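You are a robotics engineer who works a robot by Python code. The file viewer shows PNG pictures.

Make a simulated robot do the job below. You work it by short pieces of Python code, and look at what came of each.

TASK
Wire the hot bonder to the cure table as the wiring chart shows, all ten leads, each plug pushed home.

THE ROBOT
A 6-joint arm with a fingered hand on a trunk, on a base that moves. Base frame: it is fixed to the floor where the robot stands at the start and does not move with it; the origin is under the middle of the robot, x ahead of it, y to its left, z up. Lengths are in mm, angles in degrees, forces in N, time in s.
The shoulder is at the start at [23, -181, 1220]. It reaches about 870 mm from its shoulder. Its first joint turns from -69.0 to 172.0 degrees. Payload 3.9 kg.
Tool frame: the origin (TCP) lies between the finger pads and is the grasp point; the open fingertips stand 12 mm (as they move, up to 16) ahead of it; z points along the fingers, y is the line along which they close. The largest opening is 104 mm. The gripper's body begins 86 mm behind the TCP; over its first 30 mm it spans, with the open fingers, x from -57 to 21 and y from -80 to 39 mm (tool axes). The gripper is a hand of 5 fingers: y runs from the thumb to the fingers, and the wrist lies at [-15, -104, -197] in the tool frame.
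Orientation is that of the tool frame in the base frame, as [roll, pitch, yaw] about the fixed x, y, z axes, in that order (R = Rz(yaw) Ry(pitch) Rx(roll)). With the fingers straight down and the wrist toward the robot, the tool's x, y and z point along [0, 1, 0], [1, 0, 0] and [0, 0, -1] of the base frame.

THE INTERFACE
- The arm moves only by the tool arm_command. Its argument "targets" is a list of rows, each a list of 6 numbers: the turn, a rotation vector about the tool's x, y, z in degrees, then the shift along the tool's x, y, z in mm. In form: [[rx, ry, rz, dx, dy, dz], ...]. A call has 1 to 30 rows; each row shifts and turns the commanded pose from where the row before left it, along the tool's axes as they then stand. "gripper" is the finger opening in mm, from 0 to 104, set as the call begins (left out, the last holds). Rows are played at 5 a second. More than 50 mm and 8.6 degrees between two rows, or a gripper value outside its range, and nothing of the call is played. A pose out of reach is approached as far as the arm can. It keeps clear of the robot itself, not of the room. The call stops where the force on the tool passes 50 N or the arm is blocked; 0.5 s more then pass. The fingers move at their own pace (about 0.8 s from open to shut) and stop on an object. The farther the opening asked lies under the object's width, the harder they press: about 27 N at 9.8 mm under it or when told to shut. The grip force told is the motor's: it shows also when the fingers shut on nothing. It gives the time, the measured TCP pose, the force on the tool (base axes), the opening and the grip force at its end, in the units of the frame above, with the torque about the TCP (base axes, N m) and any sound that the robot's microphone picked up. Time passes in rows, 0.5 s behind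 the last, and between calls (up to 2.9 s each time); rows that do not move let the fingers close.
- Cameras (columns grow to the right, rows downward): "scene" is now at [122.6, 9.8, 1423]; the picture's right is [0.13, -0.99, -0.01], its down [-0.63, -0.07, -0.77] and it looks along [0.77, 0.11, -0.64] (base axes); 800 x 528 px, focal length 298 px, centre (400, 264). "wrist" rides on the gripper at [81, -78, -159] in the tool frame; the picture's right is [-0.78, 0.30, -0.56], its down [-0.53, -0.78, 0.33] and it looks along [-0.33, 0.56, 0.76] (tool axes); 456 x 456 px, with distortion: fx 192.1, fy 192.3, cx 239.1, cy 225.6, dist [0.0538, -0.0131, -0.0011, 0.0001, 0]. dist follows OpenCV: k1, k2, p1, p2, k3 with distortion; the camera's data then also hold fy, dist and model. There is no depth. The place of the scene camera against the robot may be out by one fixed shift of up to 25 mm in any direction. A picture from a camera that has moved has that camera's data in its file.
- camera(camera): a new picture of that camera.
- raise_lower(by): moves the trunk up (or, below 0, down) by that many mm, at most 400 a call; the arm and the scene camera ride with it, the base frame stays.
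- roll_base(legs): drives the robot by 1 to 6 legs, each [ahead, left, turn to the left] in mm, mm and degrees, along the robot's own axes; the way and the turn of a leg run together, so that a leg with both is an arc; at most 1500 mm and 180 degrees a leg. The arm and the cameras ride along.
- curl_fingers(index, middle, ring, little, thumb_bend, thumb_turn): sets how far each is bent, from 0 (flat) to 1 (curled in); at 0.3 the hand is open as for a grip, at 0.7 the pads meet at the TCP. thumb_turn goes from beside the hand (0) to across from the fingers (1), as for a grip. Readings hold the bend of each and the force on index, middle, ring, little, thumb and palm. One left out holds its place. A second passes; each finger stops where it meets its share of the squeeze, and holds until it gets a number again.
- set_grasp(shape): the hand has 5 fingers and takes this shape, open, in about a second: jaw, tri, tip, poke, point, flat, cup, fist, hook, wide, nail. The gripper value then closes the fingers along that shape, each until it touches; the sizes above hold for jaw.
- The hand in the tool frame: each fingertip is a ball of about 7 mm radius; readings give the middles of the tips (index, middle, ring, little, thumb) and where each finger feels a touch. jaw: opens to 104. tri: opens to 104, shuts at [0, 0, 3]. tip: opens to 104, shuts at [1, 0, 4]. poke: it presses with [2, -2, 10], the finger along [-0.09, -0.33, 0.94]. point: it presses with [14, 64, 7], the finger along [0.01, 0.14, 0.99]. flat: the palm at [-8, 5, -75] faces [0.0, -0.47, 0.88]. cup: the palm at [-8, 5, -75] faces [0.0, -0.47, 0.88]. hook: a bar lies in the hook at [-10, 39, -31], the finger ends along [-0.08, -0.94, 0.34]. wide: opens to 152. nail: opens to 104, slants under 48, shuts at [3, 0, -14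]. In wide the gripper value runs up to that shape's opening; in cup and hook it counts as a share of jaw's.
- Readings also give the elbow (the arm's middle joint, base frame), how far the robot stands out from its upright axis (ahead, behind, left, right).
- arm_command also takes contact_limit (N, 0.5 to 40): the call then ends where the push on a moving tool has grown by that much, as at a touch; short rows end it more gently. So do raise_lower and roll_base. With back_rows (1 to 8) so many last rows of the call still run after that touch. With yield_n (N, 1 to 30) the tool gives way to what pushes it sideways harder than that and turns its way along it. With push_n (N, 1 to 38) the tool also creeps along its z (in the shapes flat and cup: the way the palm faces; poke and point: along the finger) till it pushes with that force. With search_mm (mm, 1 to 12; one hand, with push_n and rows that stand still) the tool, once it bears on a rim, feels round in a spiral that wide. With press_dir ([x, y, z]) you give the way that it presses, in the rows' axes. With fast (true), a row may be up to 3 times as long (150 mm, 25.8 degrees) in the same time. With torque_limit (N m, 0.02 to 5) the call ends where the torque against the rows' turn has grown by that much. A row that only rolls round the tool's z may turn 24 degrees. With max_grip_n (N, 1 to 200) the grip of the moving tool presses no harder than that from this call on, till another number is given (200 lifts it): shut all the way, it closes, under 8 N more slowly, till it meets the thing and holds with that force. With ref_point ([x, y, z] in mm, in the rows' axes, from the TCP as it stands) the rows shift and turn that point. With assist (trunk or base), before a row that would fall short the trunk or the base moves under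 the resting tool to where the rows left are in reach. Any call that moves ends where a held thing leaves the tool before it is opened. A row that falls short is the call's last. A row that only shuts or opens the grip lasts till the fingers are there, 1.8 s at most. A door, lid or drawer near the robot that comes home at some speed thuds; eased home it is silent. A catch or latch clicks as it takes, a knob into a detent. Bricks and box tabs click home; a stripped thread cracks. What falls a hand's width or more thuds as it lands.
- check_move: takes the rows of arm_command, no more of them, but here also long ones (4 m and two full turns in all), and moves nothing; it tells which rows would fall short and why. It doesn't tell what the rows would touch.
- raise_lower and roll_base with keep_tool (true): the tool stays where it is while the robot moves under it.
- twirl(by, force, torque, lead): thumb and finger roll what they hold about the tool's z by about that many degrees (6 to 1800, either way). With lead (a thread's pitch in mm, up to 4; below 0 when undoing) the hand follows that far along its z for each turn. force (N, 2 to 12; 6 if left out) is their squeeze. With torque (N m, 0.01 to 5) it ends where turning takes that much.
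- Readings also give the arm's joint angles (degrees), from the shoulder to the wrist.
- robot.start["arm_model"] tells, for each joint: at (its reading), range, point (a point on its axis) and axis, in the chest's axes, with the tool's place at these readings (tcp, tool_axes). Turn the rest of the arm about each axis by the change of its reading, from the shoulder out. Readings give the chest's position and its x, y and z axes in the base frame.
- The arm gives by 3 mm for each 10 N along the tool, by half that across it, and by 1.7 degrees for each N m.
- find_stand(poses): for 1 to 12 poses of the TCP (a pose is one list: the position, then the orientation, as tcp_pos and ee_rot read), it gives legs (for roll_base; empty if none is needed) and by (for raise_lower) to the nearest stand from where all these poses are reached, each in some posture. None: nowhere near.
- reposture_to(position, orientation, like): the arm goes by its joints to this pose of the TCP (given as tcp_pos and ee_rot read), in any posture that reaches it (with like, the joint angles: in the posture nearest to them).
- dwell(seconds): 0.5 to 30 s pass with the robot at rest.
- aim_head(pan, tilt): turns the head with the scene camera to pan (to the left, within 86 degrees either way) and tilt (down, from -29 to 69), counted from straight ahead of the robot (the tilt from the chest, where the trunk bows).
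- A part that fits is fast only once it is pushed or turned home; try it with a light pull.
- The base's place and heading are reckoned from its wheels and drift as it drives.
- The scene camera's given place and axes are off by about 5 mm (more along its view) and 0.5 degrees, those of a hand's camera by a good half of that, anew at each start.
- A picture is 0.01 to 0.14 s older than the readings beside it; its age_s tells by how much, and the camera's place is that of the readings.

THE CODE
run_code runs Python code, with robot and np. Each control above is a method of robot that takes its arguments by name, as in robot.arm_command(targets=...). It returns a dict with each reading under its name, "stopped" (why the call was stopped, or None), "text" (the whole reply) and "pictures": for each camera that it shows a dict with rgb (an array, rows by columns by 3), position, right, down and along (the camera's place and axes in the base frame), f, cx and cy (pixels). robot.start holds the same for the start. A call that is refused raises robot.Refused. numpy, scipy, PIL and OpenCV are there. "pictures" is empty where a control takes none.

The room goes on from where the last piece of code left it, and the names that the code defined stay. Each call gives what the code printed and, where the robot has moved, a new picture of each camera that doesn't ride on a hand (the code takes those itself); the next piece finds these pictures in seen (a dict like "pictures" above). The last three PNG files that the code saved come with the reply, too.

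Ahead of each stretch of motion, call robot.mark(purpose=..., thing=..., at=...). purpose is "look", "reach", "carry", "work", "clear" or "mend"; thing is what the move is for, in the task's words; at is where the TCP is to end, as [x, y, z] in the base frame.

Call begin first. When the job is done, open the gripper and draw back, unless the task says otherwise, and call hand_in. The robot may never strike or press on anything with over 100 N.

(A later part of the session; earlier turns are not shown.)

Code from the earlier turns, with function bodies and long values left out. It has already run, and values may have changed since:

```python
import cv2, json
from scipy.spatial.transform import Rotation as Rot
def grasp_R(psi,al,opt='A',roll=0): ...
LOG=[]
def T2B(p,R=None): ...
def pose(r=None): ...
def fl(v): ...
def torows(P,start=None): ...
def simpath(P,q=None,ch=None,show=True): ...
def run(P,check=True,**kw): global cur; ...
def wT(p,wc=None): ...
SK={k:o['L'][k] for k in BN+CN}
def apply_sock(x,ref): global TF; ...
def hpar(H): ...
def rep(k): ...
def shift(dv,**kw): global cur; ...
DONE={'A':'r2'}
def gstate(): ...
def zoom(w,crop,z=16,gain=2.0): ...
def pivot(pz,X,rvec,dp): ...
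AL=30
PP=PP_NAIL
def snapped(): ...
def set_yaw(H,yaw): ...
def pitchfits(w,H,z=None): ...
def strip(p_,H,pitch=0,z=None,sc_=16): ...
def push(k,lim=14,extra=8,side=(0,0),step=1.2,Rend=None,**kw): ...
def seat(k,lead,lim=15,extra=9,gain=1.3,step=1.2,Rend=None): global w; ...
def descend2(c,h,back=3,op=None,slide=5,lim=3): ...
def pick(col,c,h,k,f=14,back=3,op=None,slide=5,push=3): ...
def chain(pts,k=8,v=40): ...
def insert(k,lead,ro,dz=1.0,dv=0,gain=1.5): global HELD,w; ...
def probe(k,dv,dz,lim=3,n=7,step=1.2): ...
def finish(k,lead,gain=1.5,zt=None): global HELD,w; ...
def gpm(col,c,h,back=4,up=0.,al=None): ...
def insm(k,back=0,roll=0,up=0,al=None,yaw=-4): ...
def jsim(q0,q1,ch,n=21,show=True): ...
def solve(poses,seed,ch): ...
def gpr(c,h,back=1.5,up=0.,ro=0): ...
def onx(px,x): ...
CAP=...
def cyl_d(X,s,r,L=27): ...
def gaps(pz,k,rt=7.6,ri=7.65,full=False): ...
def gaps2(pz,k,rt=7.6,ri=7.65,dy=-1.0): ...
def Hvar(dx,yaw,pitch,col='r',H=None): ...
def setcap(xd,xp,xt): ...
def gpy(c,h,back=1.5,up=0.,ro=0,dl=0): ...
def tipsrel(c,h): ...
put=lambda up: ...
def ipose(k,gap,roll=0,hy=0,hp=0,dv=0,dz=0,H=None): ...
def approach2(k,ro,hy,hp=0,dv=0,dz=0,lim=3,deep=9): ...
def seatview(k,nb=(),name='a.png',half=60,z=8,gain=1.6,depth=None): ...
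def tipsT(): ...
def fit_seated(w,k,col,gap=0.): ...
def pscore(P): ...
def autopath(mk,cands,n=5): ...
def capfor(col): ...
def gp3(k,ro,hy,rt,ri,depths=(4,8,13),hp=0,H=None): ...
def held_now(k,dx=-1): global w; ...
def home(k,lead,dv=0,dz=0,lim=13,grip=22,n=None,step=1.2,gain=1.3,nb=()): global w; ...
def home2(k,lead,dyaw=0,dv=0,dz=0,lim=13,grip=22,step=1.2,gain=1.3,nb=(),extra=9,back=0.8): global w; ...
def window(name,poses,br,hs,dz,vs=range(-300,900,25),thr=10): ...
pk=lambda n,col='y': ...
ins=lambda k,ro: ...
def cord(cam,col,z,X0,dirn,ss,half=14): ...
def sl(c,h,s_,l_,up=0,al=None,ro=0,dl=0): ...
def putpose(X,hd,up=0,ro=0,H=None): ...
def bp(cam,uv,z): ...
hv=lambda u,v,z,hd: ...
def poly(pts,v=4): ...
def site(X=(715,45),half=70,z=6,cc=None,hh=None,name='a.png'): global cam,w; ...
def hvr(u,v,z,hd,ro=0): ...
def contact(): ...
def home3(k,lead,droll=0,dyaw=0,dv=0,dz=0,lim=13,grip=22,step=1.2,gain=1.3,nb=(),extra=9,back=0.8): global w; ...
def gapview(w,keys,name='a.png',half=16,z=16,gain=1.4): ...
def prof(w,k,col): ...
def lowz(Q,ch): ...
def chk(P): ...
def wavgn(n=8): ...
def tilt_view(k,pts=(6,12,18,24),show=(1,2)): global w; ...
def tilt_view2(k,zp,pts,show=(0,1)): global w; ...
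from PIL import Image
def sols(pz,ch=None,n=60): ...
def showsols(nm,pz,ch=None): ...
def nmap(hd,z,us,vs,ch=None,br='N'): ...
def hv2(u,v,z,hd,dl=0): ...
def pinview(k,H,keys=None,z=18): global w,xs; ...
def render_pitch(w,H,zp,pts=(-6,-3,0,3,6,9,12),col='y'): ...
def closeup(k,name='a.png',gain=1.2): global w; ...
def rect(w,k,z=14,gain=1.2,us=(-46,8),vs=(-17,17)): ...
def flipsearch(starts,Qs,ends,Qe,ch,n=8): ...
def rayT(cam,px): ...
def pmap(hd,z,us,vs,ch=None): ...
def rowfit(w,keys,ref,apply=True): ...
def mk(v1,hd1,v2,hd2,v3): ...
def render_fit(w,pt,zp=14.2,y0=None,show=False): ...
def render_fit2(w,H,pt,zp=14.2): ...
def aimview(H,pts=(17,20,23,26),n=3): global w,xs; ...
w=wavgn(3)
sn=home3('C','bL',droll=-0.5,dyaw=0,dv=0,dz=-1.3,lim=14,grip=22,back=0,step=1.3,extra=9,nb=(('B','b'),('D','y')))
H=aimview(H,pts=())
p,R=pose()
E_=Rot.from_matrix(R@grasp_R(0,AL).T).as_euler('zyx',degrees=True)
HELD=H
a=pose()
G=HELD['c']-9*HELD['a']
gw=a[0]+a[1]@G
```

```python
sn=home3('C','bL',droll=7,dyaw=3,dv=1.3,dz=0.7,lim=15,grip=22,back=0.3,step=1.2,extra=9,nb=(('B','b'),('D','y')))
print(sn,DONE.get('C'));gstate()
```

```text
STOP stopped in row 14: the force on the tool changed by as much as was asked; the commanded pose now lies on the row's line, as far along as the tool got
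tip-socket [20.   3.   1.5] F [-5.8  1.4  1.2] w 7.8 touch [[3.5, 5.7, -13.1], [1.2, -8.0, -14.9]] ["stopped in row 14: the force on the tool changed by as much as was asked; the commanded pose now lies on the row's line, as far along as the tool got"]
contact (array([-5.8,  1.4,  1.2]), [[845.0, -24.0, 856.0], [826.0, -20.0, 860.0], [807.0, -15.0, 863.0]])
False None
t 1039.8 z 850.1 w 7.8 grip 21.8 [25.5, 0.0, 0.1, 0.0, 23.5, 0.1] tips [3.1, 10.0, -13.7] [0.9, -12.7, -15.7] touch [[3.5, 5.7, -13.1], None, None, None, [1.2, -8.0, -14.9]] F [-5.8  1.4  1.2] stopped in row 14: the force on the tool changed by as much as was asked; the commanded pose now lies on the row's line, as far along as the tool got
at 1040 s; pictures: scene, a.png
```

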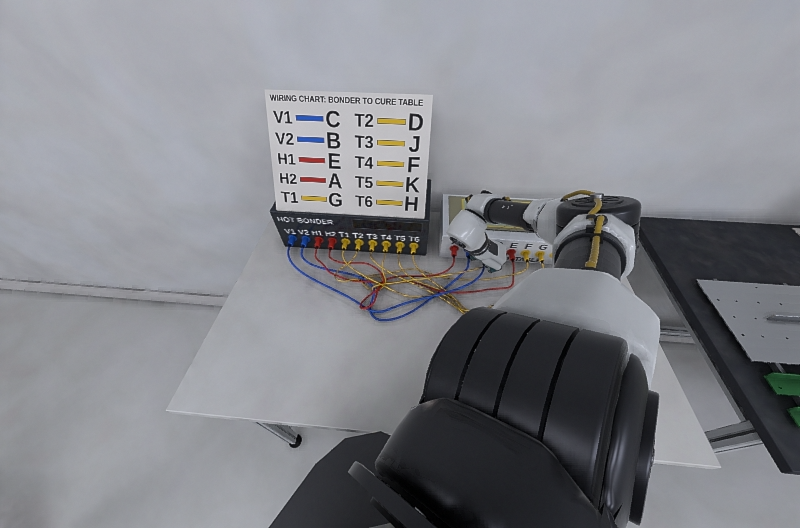

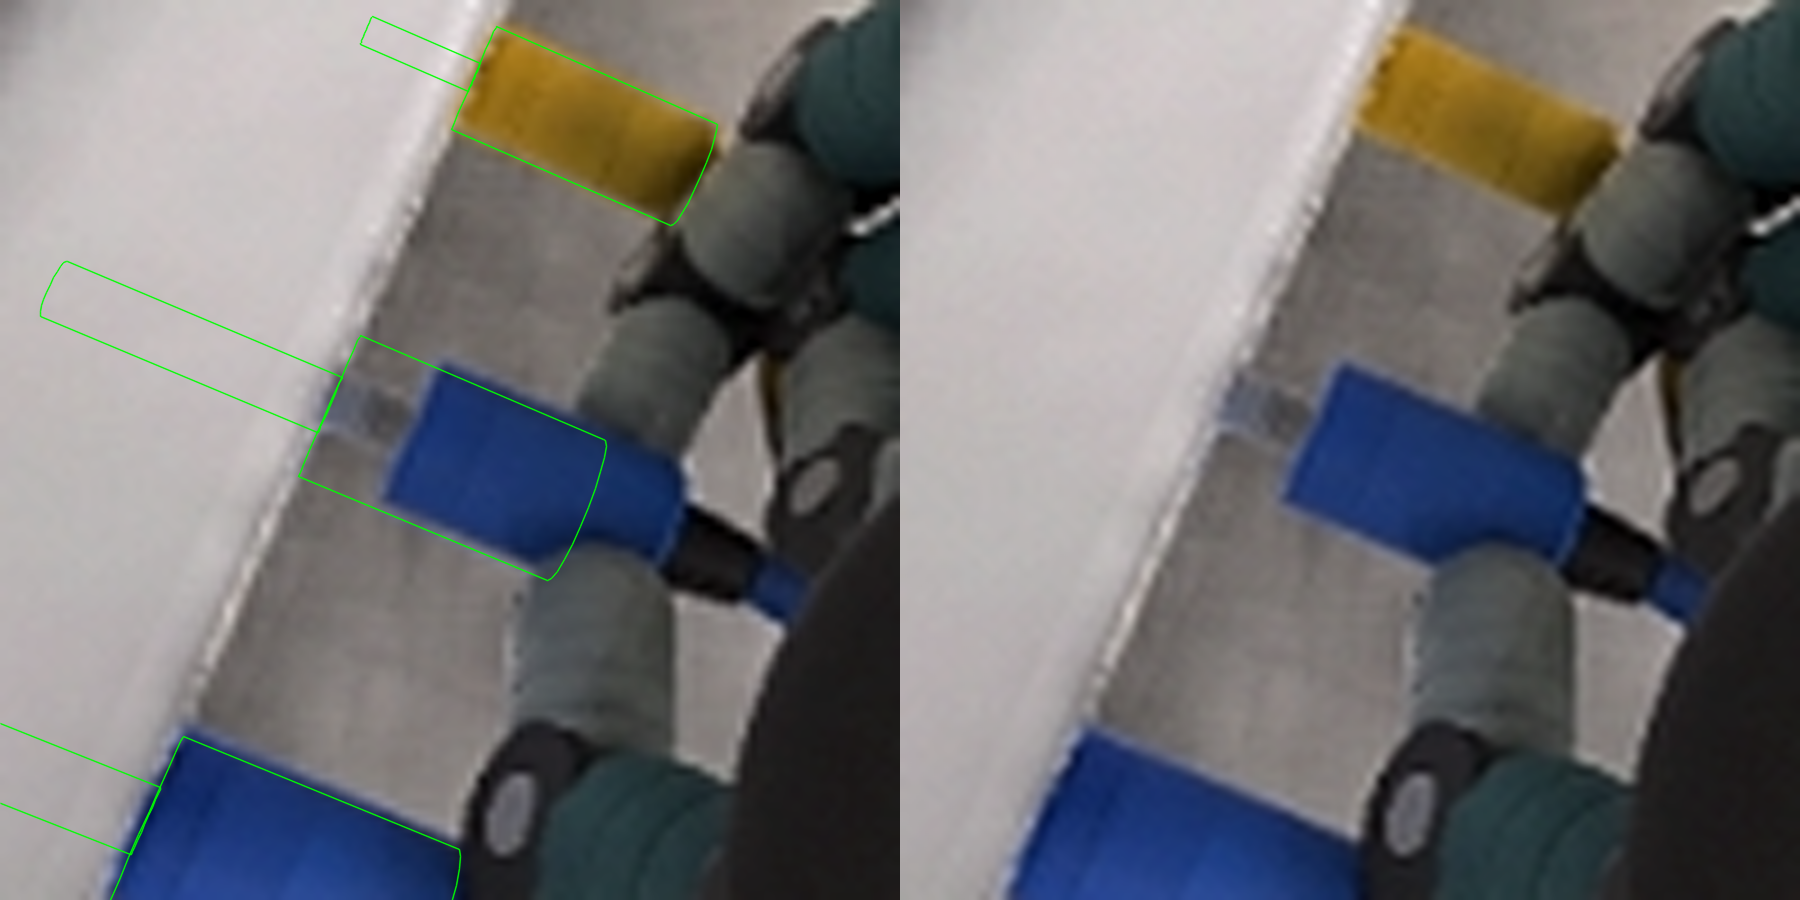

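```python
p,R=pose();H=dict(HELD);H['c']=R.T@(SK['C']+[-13.5-9,0,0]-p);H['a']=R.T@np.array([1.,0,0])
H=aimview(H,pts=());HELD=H
for k,col in (('B','b'),('D','y'),('E','r')): fit_seated(w,k,col)
sn=home3('C','bL',droll=-3.5,dyaw=-1,dv=-0.2,dz=0.9,lim=18,grip=24,back=0.5,step=1.1,extra=10,nb=(('B','b'),('D','y')))
print(sn,DONE.get('C'));gstate()
```

```text
held [ 3.2  1.  15.1 -0.1  7. ]
pinch [-29.6  -1.7  -0.1]
[0. 0. 0. 0. 0.] None None tip rel [20.9 -0.8 -0.1] world yaw,pitch [-0.1 -0. ]
B centre [-13.1  -0.4  -0.1] yaw,pitch [-0.9 -0.1] 0.3
D centre [-13.5  -0.3  -0. ] yaw,pitch [-1.1 -0.1] 0.05
E centre [-14.5  -0.4   0.1] yaw,pitch [1.3 0.1] 0.14
STOP stopped in row 14: the force on the tool changed by as much as was asked; the commanded pose now lies on the row's line, as far along as the tool got
tip-socket [24.5 -0.7  1. ] F [-6.5  1.7  2.1] w 7.0 touch [[2.9, 5.5, -14.1], [0.9, -7.6, -14.7]] ["stopped in row 14: the force on the tool changed by as much as was asked; the commanded pose now lies on the row's line, as far along as the tool got"]
contact (array([-6.5,  1.7,  2.1]), [[852.0, -16.0, 853.0], [833.0, -11.0, 859.0], [815.0, -7.0, 865.0]])
False None
t 1043.2 z 852.9 w 7.0 grip 23.8 [26.3, 0.0, 0.0, 0.0, 28.2, 0.0] tips [2.5, 9.7, -12.5] [0.9, -12.7, -15.7] touch [[2.9, 5.5, -14.1], None, None, None, [0.9, -7.6, -14.7]] F [-6.5  1.7  2.1] stopped in row 14: the force on the tool changed by as much as was asked; the commanded pose now lies on the row's line, as far along as the tool got
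at 1043 s; pictures: scene, a.png
```

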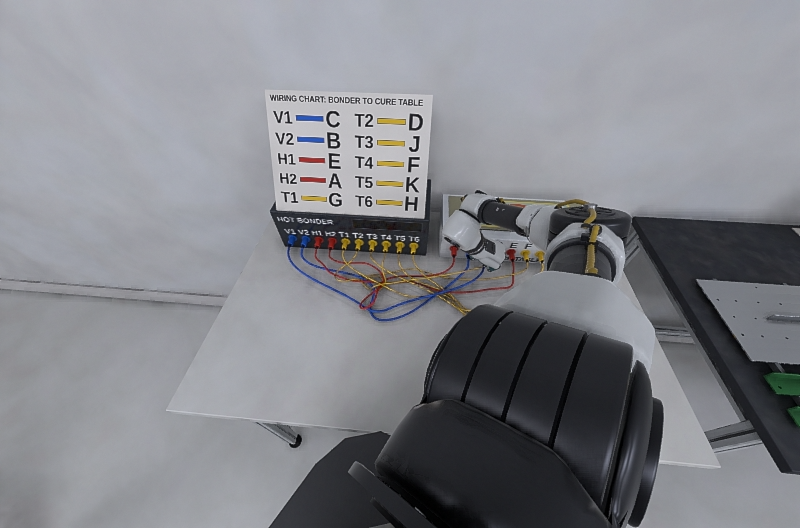

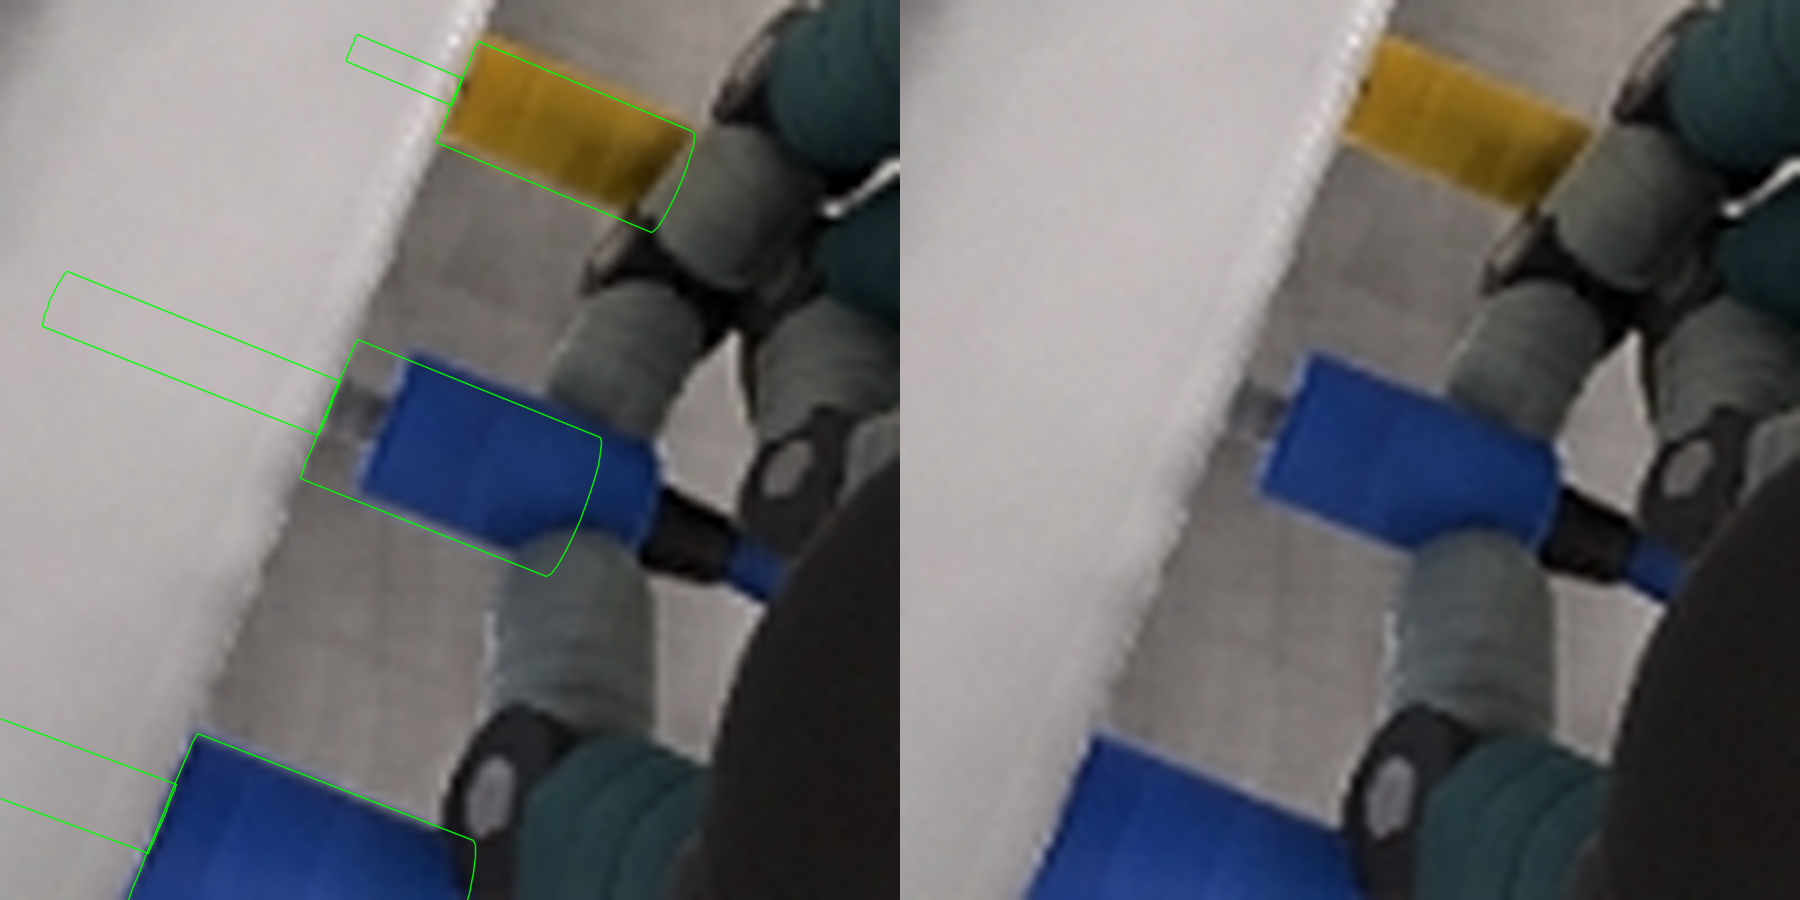

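```python
a=pose();X=np.r_[a[0][0],SK['C'][1],SK['C'][2]]
P=[pivot(a,X,[r_,0,0],[0,0,0]) for r_ in (0,0,-1.2,-2.2,-1.2,0,1,0,-1.2,-1,-0.8,-0.8)]
Q,inf=simpath([(p+[14,0,0],R) for p,R in P]);assert min(inf['margin'])>5
cur=robot.arm_command(targets=torows(P),push_n=22,press_dir=fl(a[1].T@np.array([1.,0,0])),gripper=0,max_grip_n=24);LOG.append(cur['text'])
print(cur['text'][:700]);rep('C');print(contact());gstate()
w=seatview('C',(('B','b'),('D','y')),half=50,z=9,gain=1.3)
```

```text
{'n': 12, 'err': np.float64(0.0), 'margin': [51.0, 80.0, 54.0, 18.0, 40.0, 131.0], 'clear': 26, 'sigma': 55, 'step': 6, 'zmin': 853, 'qend': [-13.0, 66.0, 56.0, -144.0, 73.0, -41.0]}
t: 1045.8
tcp_pos: [821.6, 192.2, 851.9]
ee_rot: [-177.7, -18.8, 12.2]
wrist_force: [-24.0, -3.4, 7.2]
moment: [0.2, -0.27, -0.03]
width: 6.9
gripper_force: 24.5
shape: nail
bend: [0.74, 1.0, 1.0, 1.0, 0.5, 1.0]
finger forces: [29.1, 0.0, 0.0, 0.1, 37.7, 0.0]
fingertips: [[2.5, 9.7, -12.5], [-9.1, -2.5, -58.1], [-25.1, -4.0, -65.4], [-36.9, -4.7, -70.9], [-0.5, -12.5, -16.5]]
touch: [[2.9, 6.9, -12.8], -, -, -, [-1.3, -8.4, -15.1]]
joint angles: [-17.5, 68.0, 0.0, 59.5, -141.0, 72.8, -38.6]
elbow: [546.9, 92.5, 1213.1]
joints allow a turn about the tool's z of: [60.0, -50.0]
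trunk travel left (down, up): [-442.0, 15.0]
robot x, y, heading: [78.0, 227.7, 73.4]
stands out: [284.0, 323.0, 291.0
tip-socket [28.  -1.1  1.5] F [-24.1   2.4   7.2] w 6.9 touch [[2.9, 6.9, -12.8], [-1.3, -8.4, -15.1]] []
(array([-24.1,   2.4,   7.2]), [[860.0, -1.0, 857.0], [840.0, 1.0, 863.0], [821.0, 3.0, 869.0]])
t 1045.8 z 851.9 w 6.9 grip 24.5 [29.1, 0.0, 0.0, 0.1, 37.7, 0.0] tips [2.5, 9.7, -12.5] [-0.5, -12.5, -16.5] touch [[2.9, 6.9, -12.8], None, None, None, [-1.3, -8.4, -15.1]] F [-24.1   2.4   7.2] None
at 1046 s; pictures: scene, a.png
```

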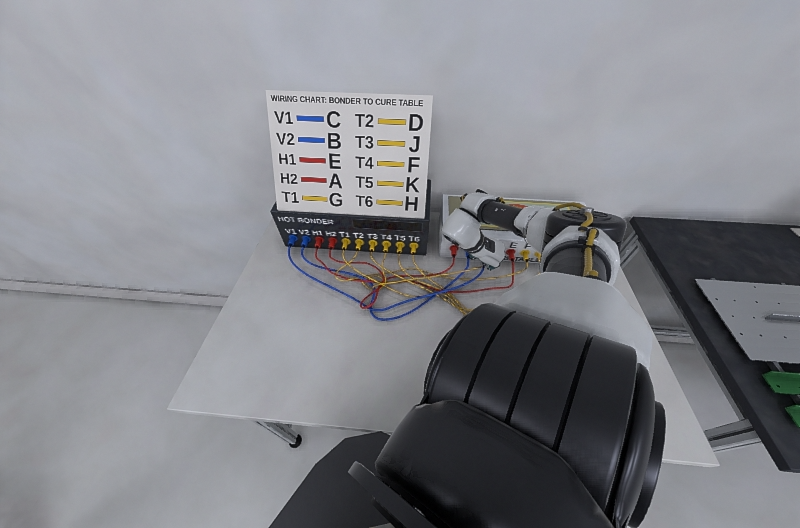

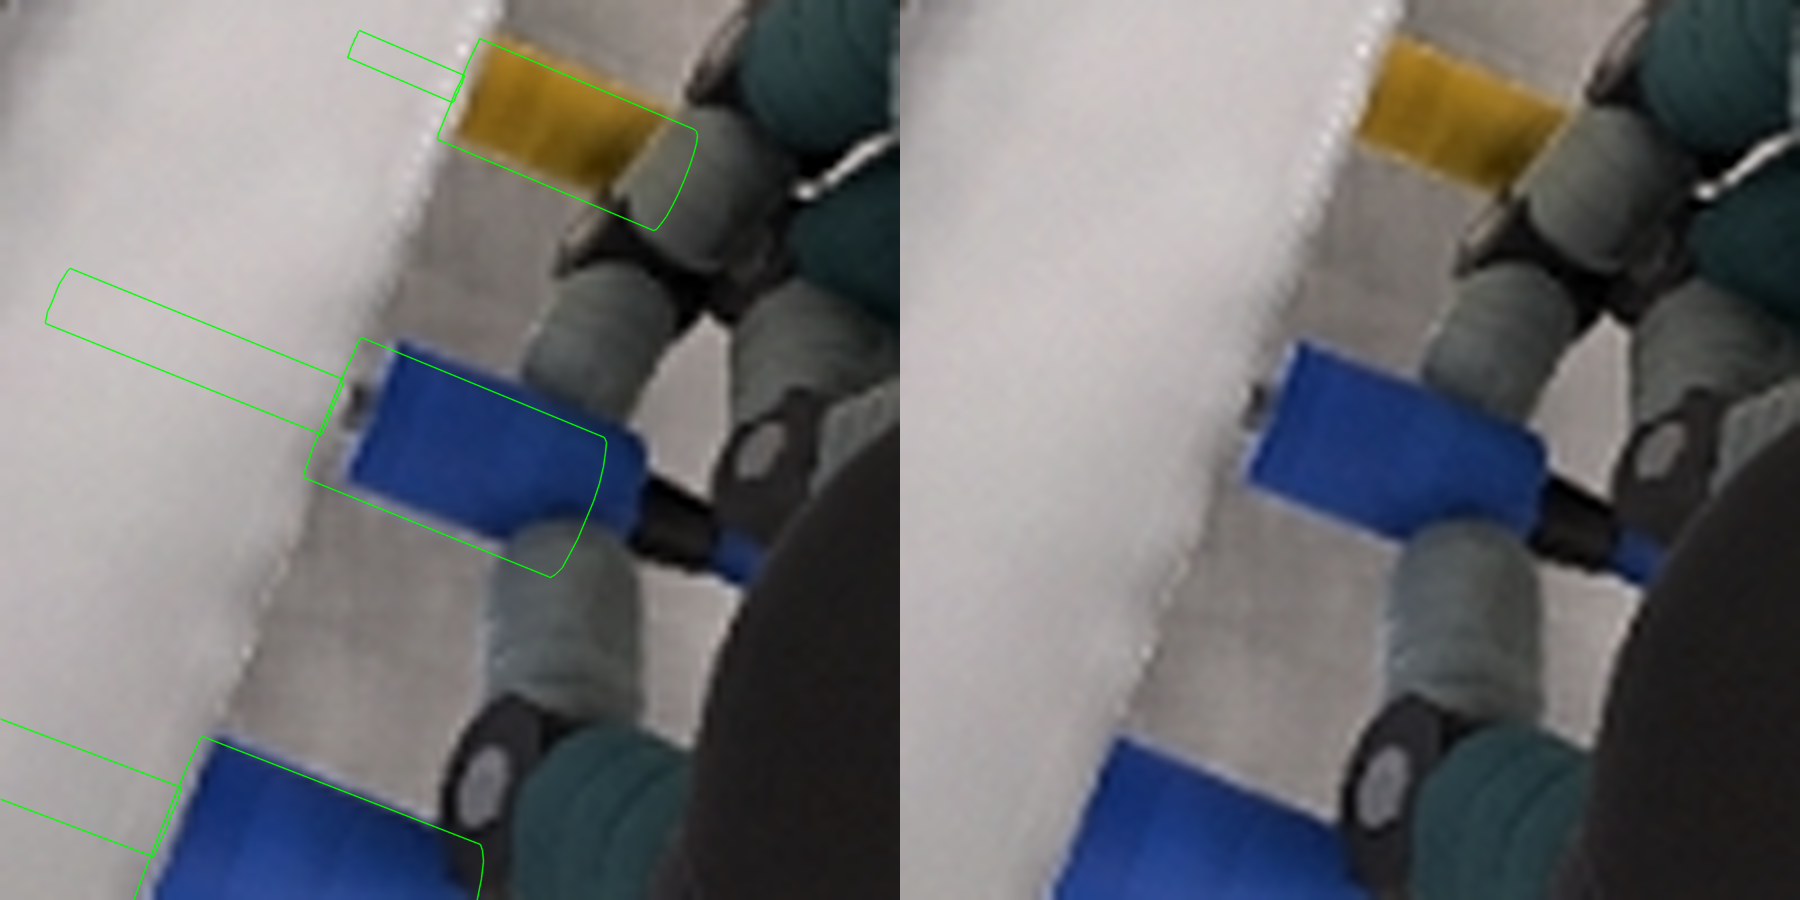

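```python
robot.mark(purpose='mend',thing='plug in socket C: new hold behind its rear face',at=fl(T2B(pose()[0]+[-14,0,0])))
u0=pose()[0][0]
shift([(-4,0,0)]*3+[(-2.5,0,0)],gripper=0,max_grip_n=3);gstate();print('moved',round(pose()[0][0]-u0,1),contact())
w=seatview('C',(('B','b'),('D','y')),half=50,z=9,gain=1.3)
```

```text
t 1047.1 z 852.0 w 6.9 grip 3.4 [10.3, 0.1, 0.0, 0.0, 16.5, 0.0] tips [3.2, 11.4, -13.5] [1.5, -14.5, -14.2] touch [[3.4, 6.4, -13.7], None, None, None, [1.7, -8.8, -14.0]] F [ 3.3 -1.3  3.4] None
moved -4.8 (array([ 3.3, -1.3,  3.4]), [[809.0, 10.0, 848.0], [823.0, 5.0, 862.0], [836.0, -1.0, 876.0]])
at 1047 s; pictures: scene, a.png
```

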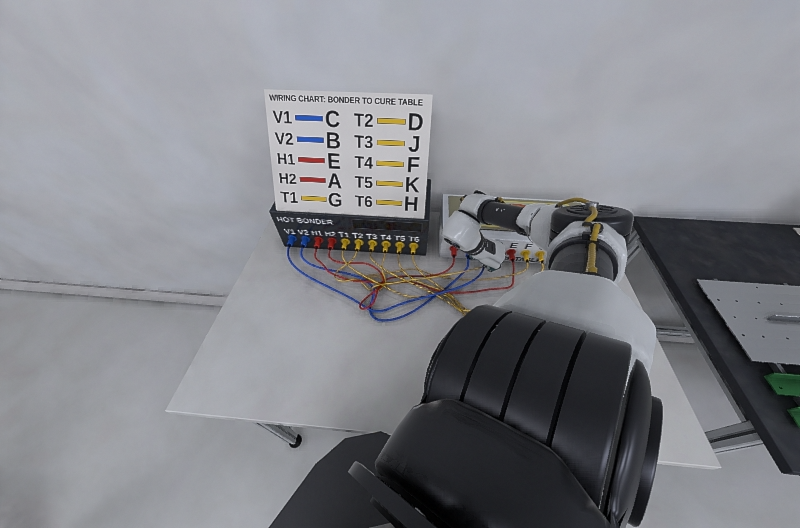

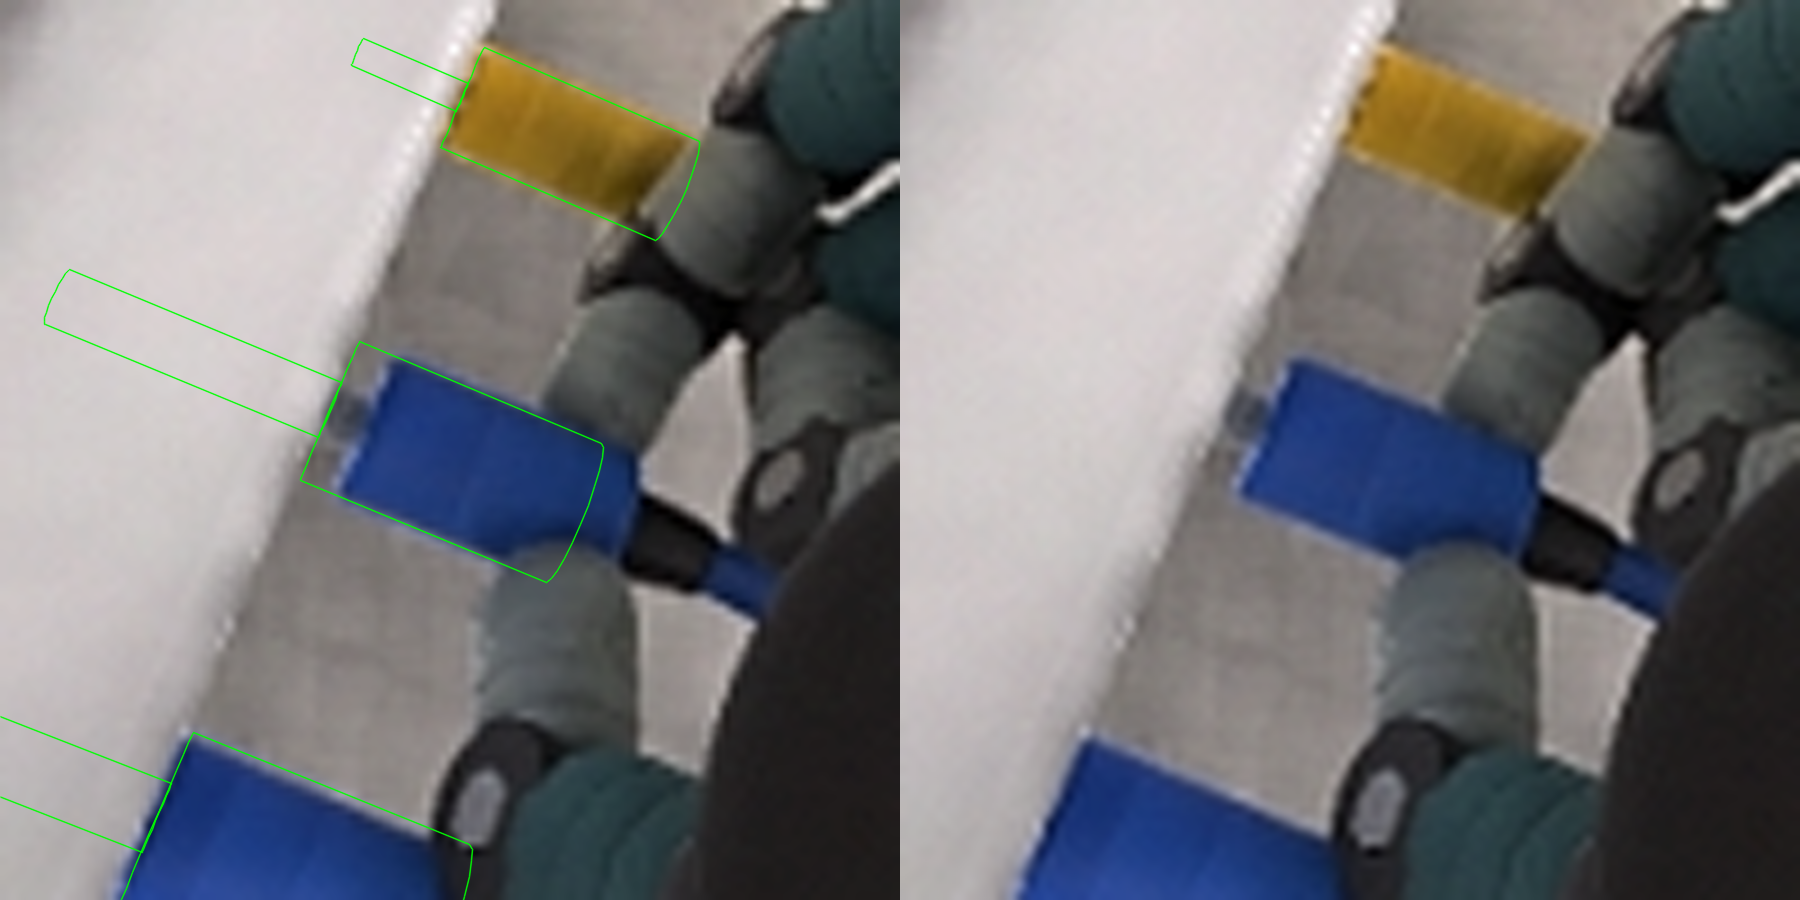

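```python
a=pose();X=np.r_[a[0][0],SK['C'][1],SK['C'][2]];u0=a[0][0]
P=[pivot(a,X,[min(1.2,0.6*i),0,0],[-1.4*i,0,0.1*i]) for i in range(1,7)]
ok=run(P,contact_limit=6,gripper=0,max_grip_n=2);gstate();print('moved',round(pose()[0][0]-u0,1),contact())
w=seatview('C',(('B','b'),('D','y')),half=50,z=9,gain=1.3)
```

```text
t 1048.8 z 851.0 w 7.7 grip 1.9 [0.6, 0.0, 0.1, 0.1, 1.4, 0.0] tips [3.4, 9.8, -14.6] [2.2, -12.5, -15.4] touch [[4.2, 2.7, -12.1], None, None, None, [3.8, -6.2, -14.8]] F [1.6 0.8 1. ] None
moved -11.1 (array([1.6, 0.8, 1. ]), [[801.0, -25.0, 865.0], [817.0, -18.0, 875.0], [832.0, -10.0, 884.0]])
at 1049 s; pictures: scene, a.png
```

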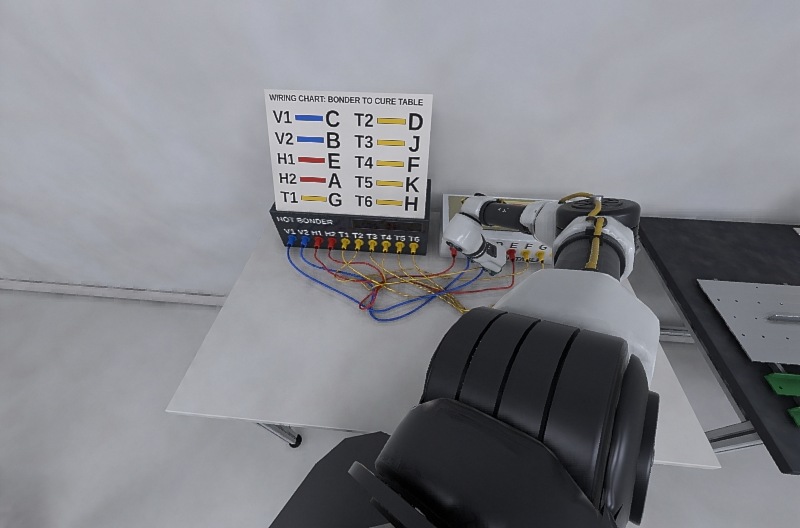

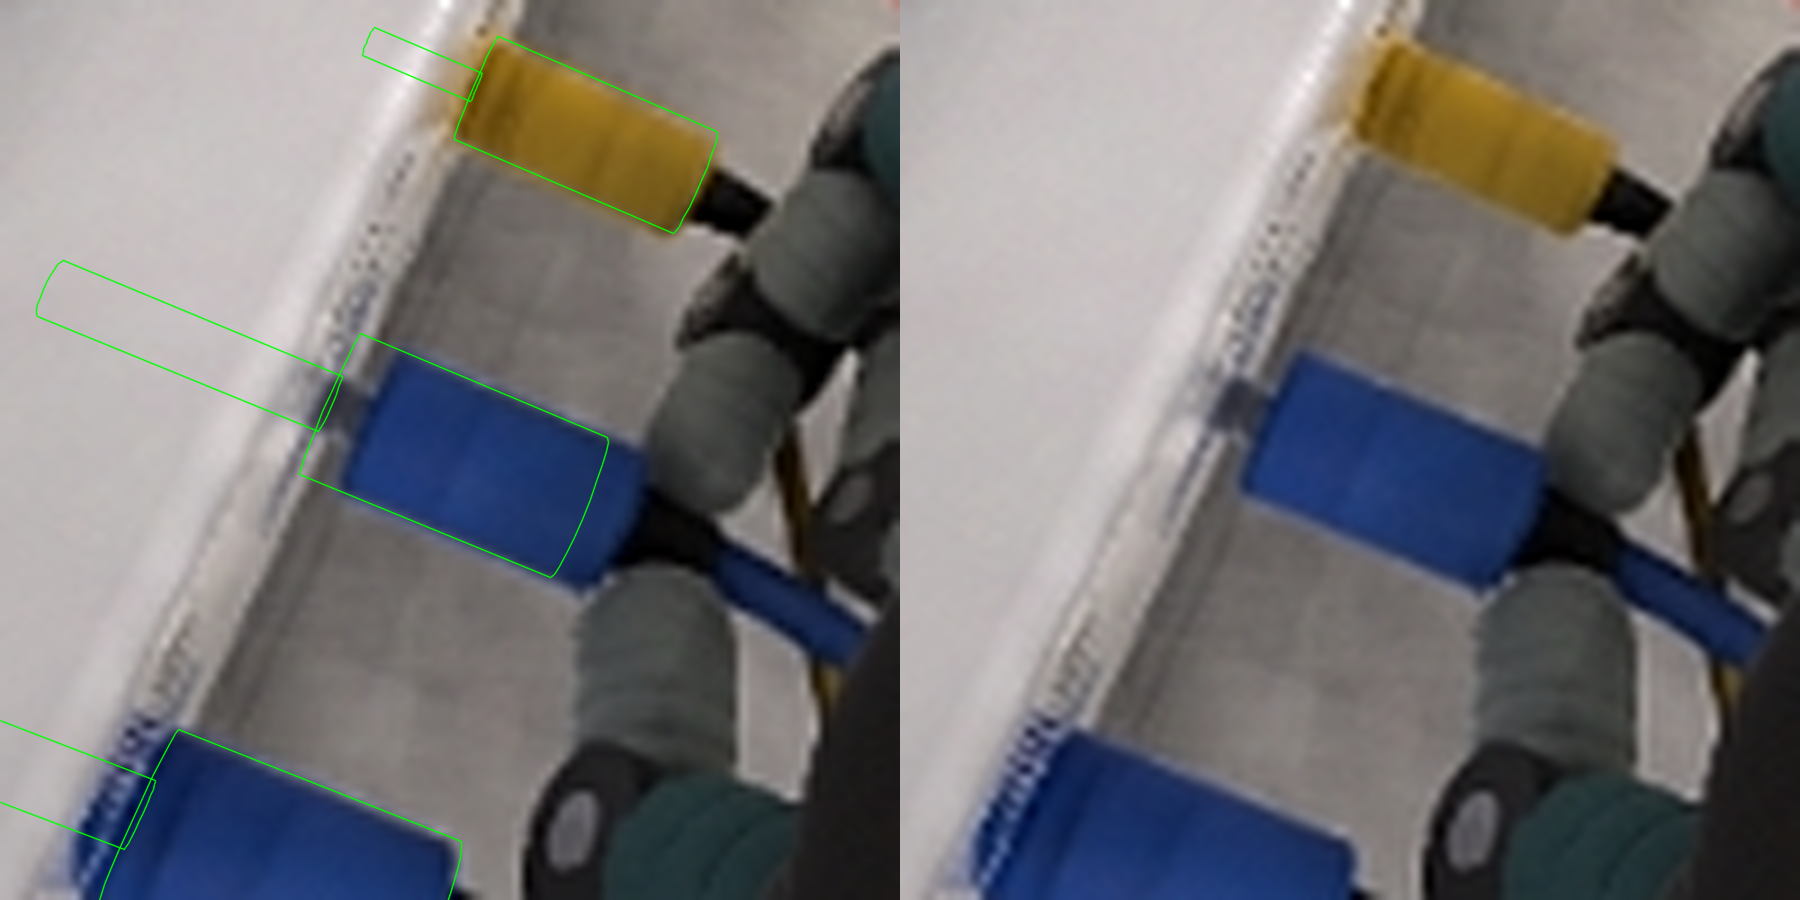

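```python
robot.mark(purpose='work',thing='push plug home in socket C',at=fl(T2B(pose()[0]+[6,0,0])))
a=pose();X=a[0]+a[1]@PP;print((X-SK['C']).round(1))
P=[pivot(a,X,[-0.5*f,0,-3.5*f],[0,0,0]) for f in (0.5,1)];P+=[(P[-1][0]+[1.1*i,0,0],P[-1][1]) for i in range(1,19)]
Q,inf=simpath(P);assert min(inf['margin'])>5
ok=run(P,contact_limit=17,gripper=0,max_grip_n=5);gstate();print('snap',snapped(),contact(),(pose()[0]+pose()[1]@PP-SK['C']).round(1))
w=seatview('C',(('B','b'),('D','y')),half=50,z=9,gain=1.3)
```

```text
[-37.2  -1.6   0.1]
{'n': 20, 'err': np.float64(0.0), 'margin': [44.0, 77.0, 55.0, 22.0, 41.0, 133.0], 'clear': 28, 'sigma': 54, 'step': 3, 'zmin': 850, 'qend': [-14.0, 67.0, 57.0, -142.0, 74.0, -39.0]}
STOP stopped in row 19: the force on the tool changed by as much as was asked; the commanded pose now lies on the row's line, as far along as the tool got
t 1053.0 z 848.8 w 5.3 grip 4.6 [6.7, 0.0, 0.1, 0.0, 8.2, 0.0] tips [4.0, 7.5, -13.6] [1.0, -11.6, -15.1] touch [[8.0, 3.8, -12.7], None, None, None, [3.9, -7.2, -13.7]] F [-6.9  1.5  1.1] stopped in row 19: the force on the tool changed by as much as was asked; the commanded pose now lies on the row's line, as far along as the tool got
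snap True (array([-6.9,  1.5,  1.1]), [[850.0, -4.0, 857.0], [830.0, 0.0, 860.0], [811.0, 4.0, 863.0]]) [-31.   -1.5  -1.3]
at 1053 s; pictures: scene, a.png
```

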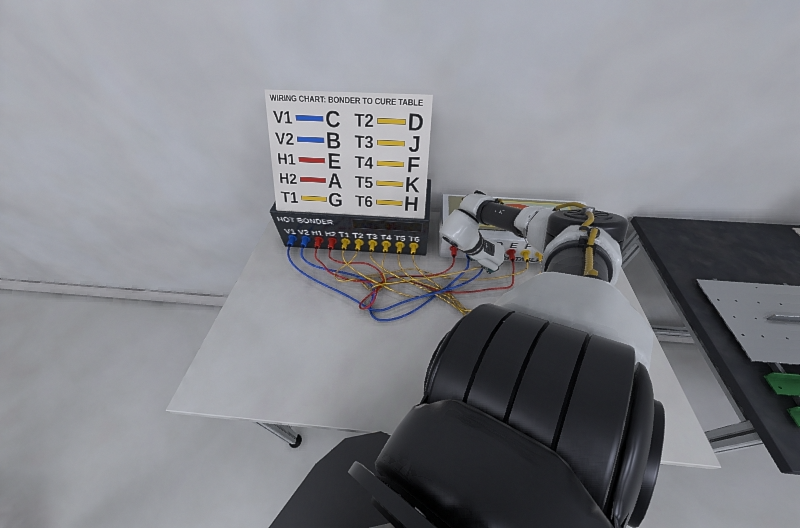

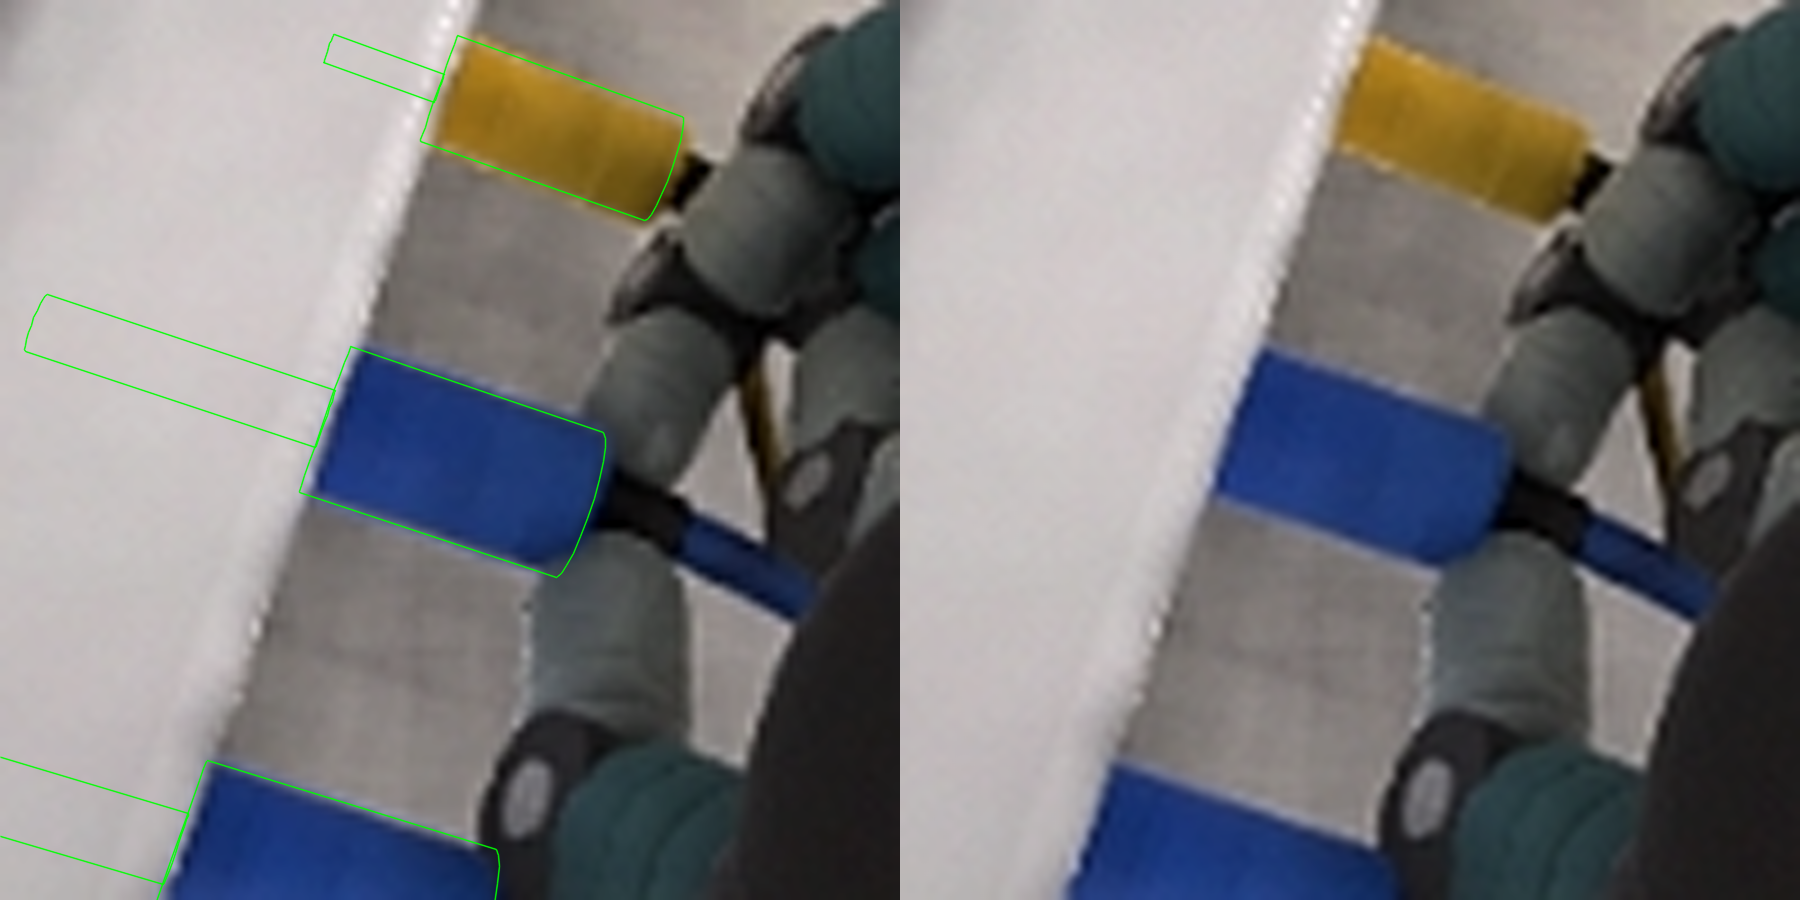

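```python
u0=pose()[0][0]
shift([(-2.2,0,0)]*3,gripper=0,max_grip_n=8);gstate();print('moved',round(pose()[0][0]-u0,1),'of 6.6',contact())
w=wavgn(4)
ims=[rect(w,k,z=10,gain=1.3) for k in ['B','C','D']]
Image.fromarray(np.hstack(ims)).save('b.png')
for k,col in (('B','b'),('C','b'),('D','y'),('E','r')): fit_seated(w,k,col)
w=seatview('C',(('B','b'),('D','y')),half=50,z=9,gain=1.3)
```

```text
t 1054.1 z 851.5 w 3.3 grip 8.0 [3.6, 0.0, 0.1, 0.1, 5.8, 0.1] tips [3.7, 7.9, -13.0] [3.5, -12.4, -14.3] touch [[4.7, 3.4, -13.8], None, None, None, [4.3, -7.3, -11.2]] F [3.  1.2 0.1] None
moved -1.6 of 6.6 (array([3. , 1.2, 0.1]), [[810.0, -10.0, 864.0], [828.0, -3.0, 865.0], [847.0, 5.0, 865.0]])
B centre [-13.4   0.   -0. ] yaw,pitch [-1.1 -0.1] 0.26
C centre [-13.6  -0.4  -0. ] yaw,pitch [-0.5 -0. ] 0.22
D centre [-14.    0.5   0.1] yaw,pitch [-1.8 -0.1] 0.09
E centre [-14.2   0.1   0.1] yaw,pitch [-0.6 -0. ] 0.09
at 1054 s; pictures: scene, b.png, a.png
```

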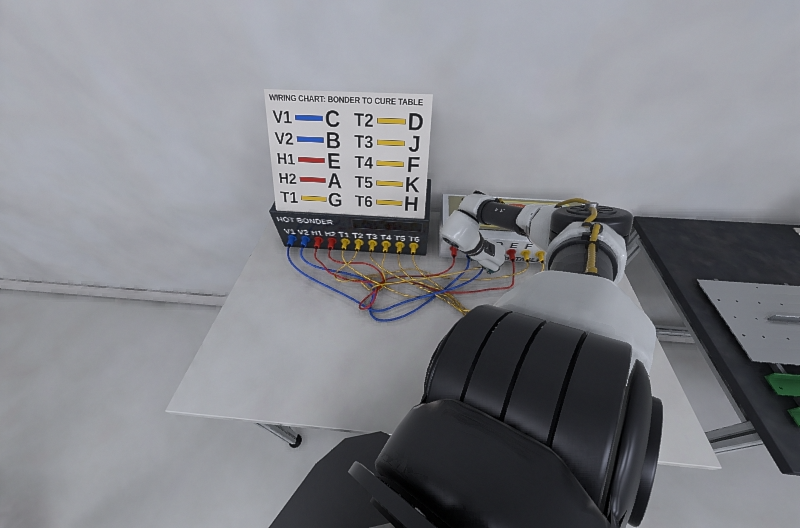

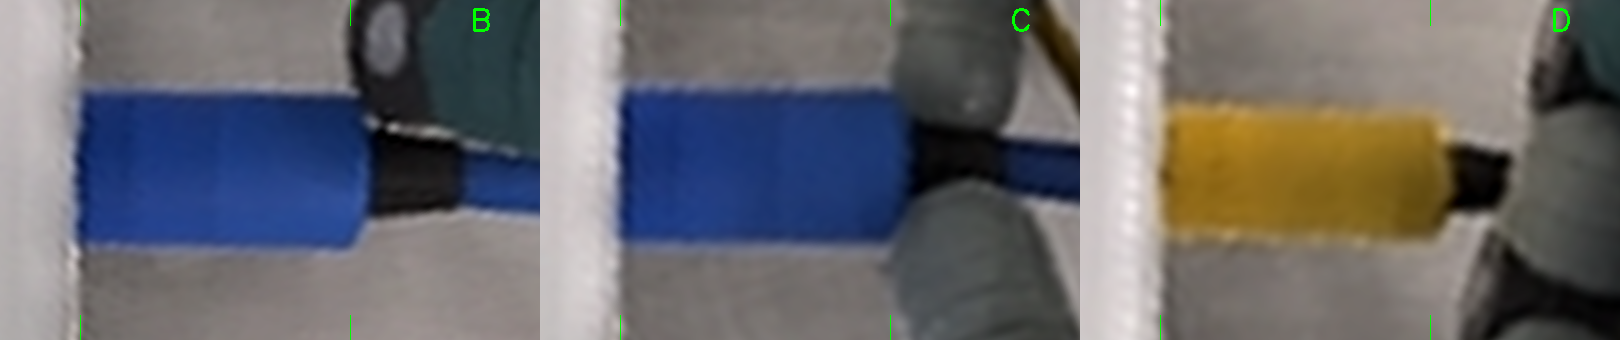

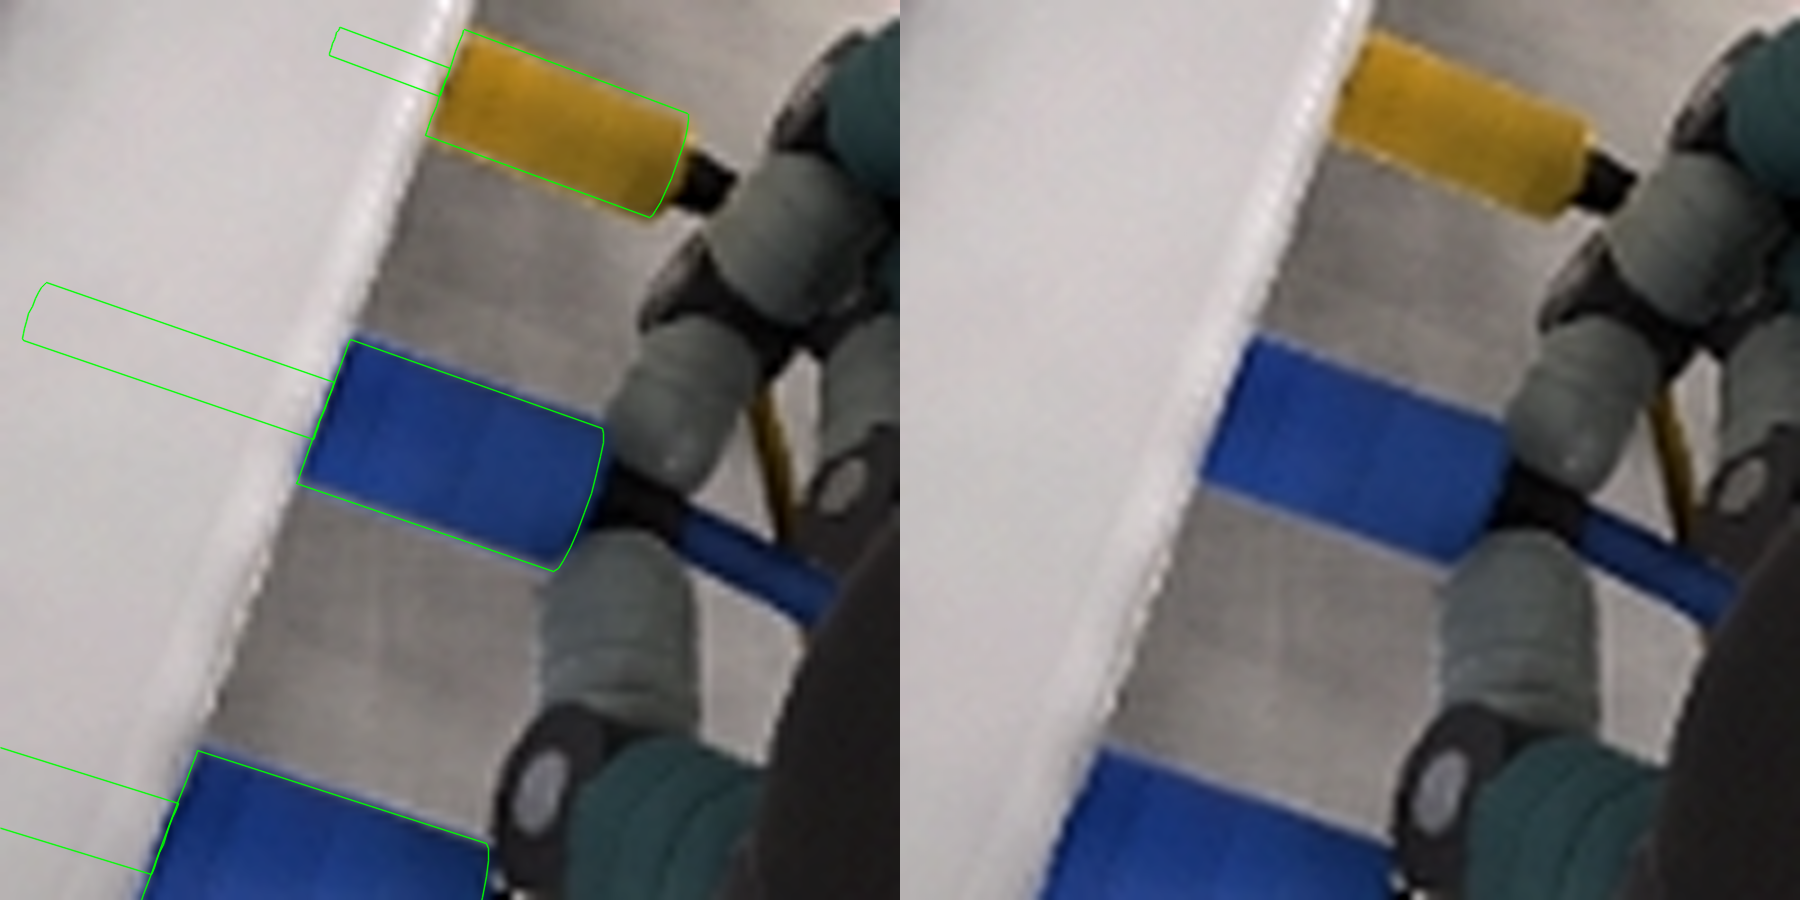

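```python
DONE['C']='bL'
w=wavgn(8);print((wT(w)['position']-SK['C']).round(1))
ks=['A','B','C','D','E','F','G','H','J','K']
ims=[rect(w,k,z=8,gain=1.2) for k in ks];ims+=[np.zeros_like(ims[0])]*2
Image.fromarray(np.vstack([np.hstack(ims[i:i+4]) for i in (0,4,8)])).save('a.png')
Image.fromarray(cv2.resize(np.clip(w['rgb']*1.2,0,255).astype(np.uint8),None,fx=2.5,fy=2.5,interpolation=cv2.INTER_CUBIC)).save('c.png')
```

```text
[ -0.7  67.1 162.5]
at 1054 s; pictures: a.png, c.png
```

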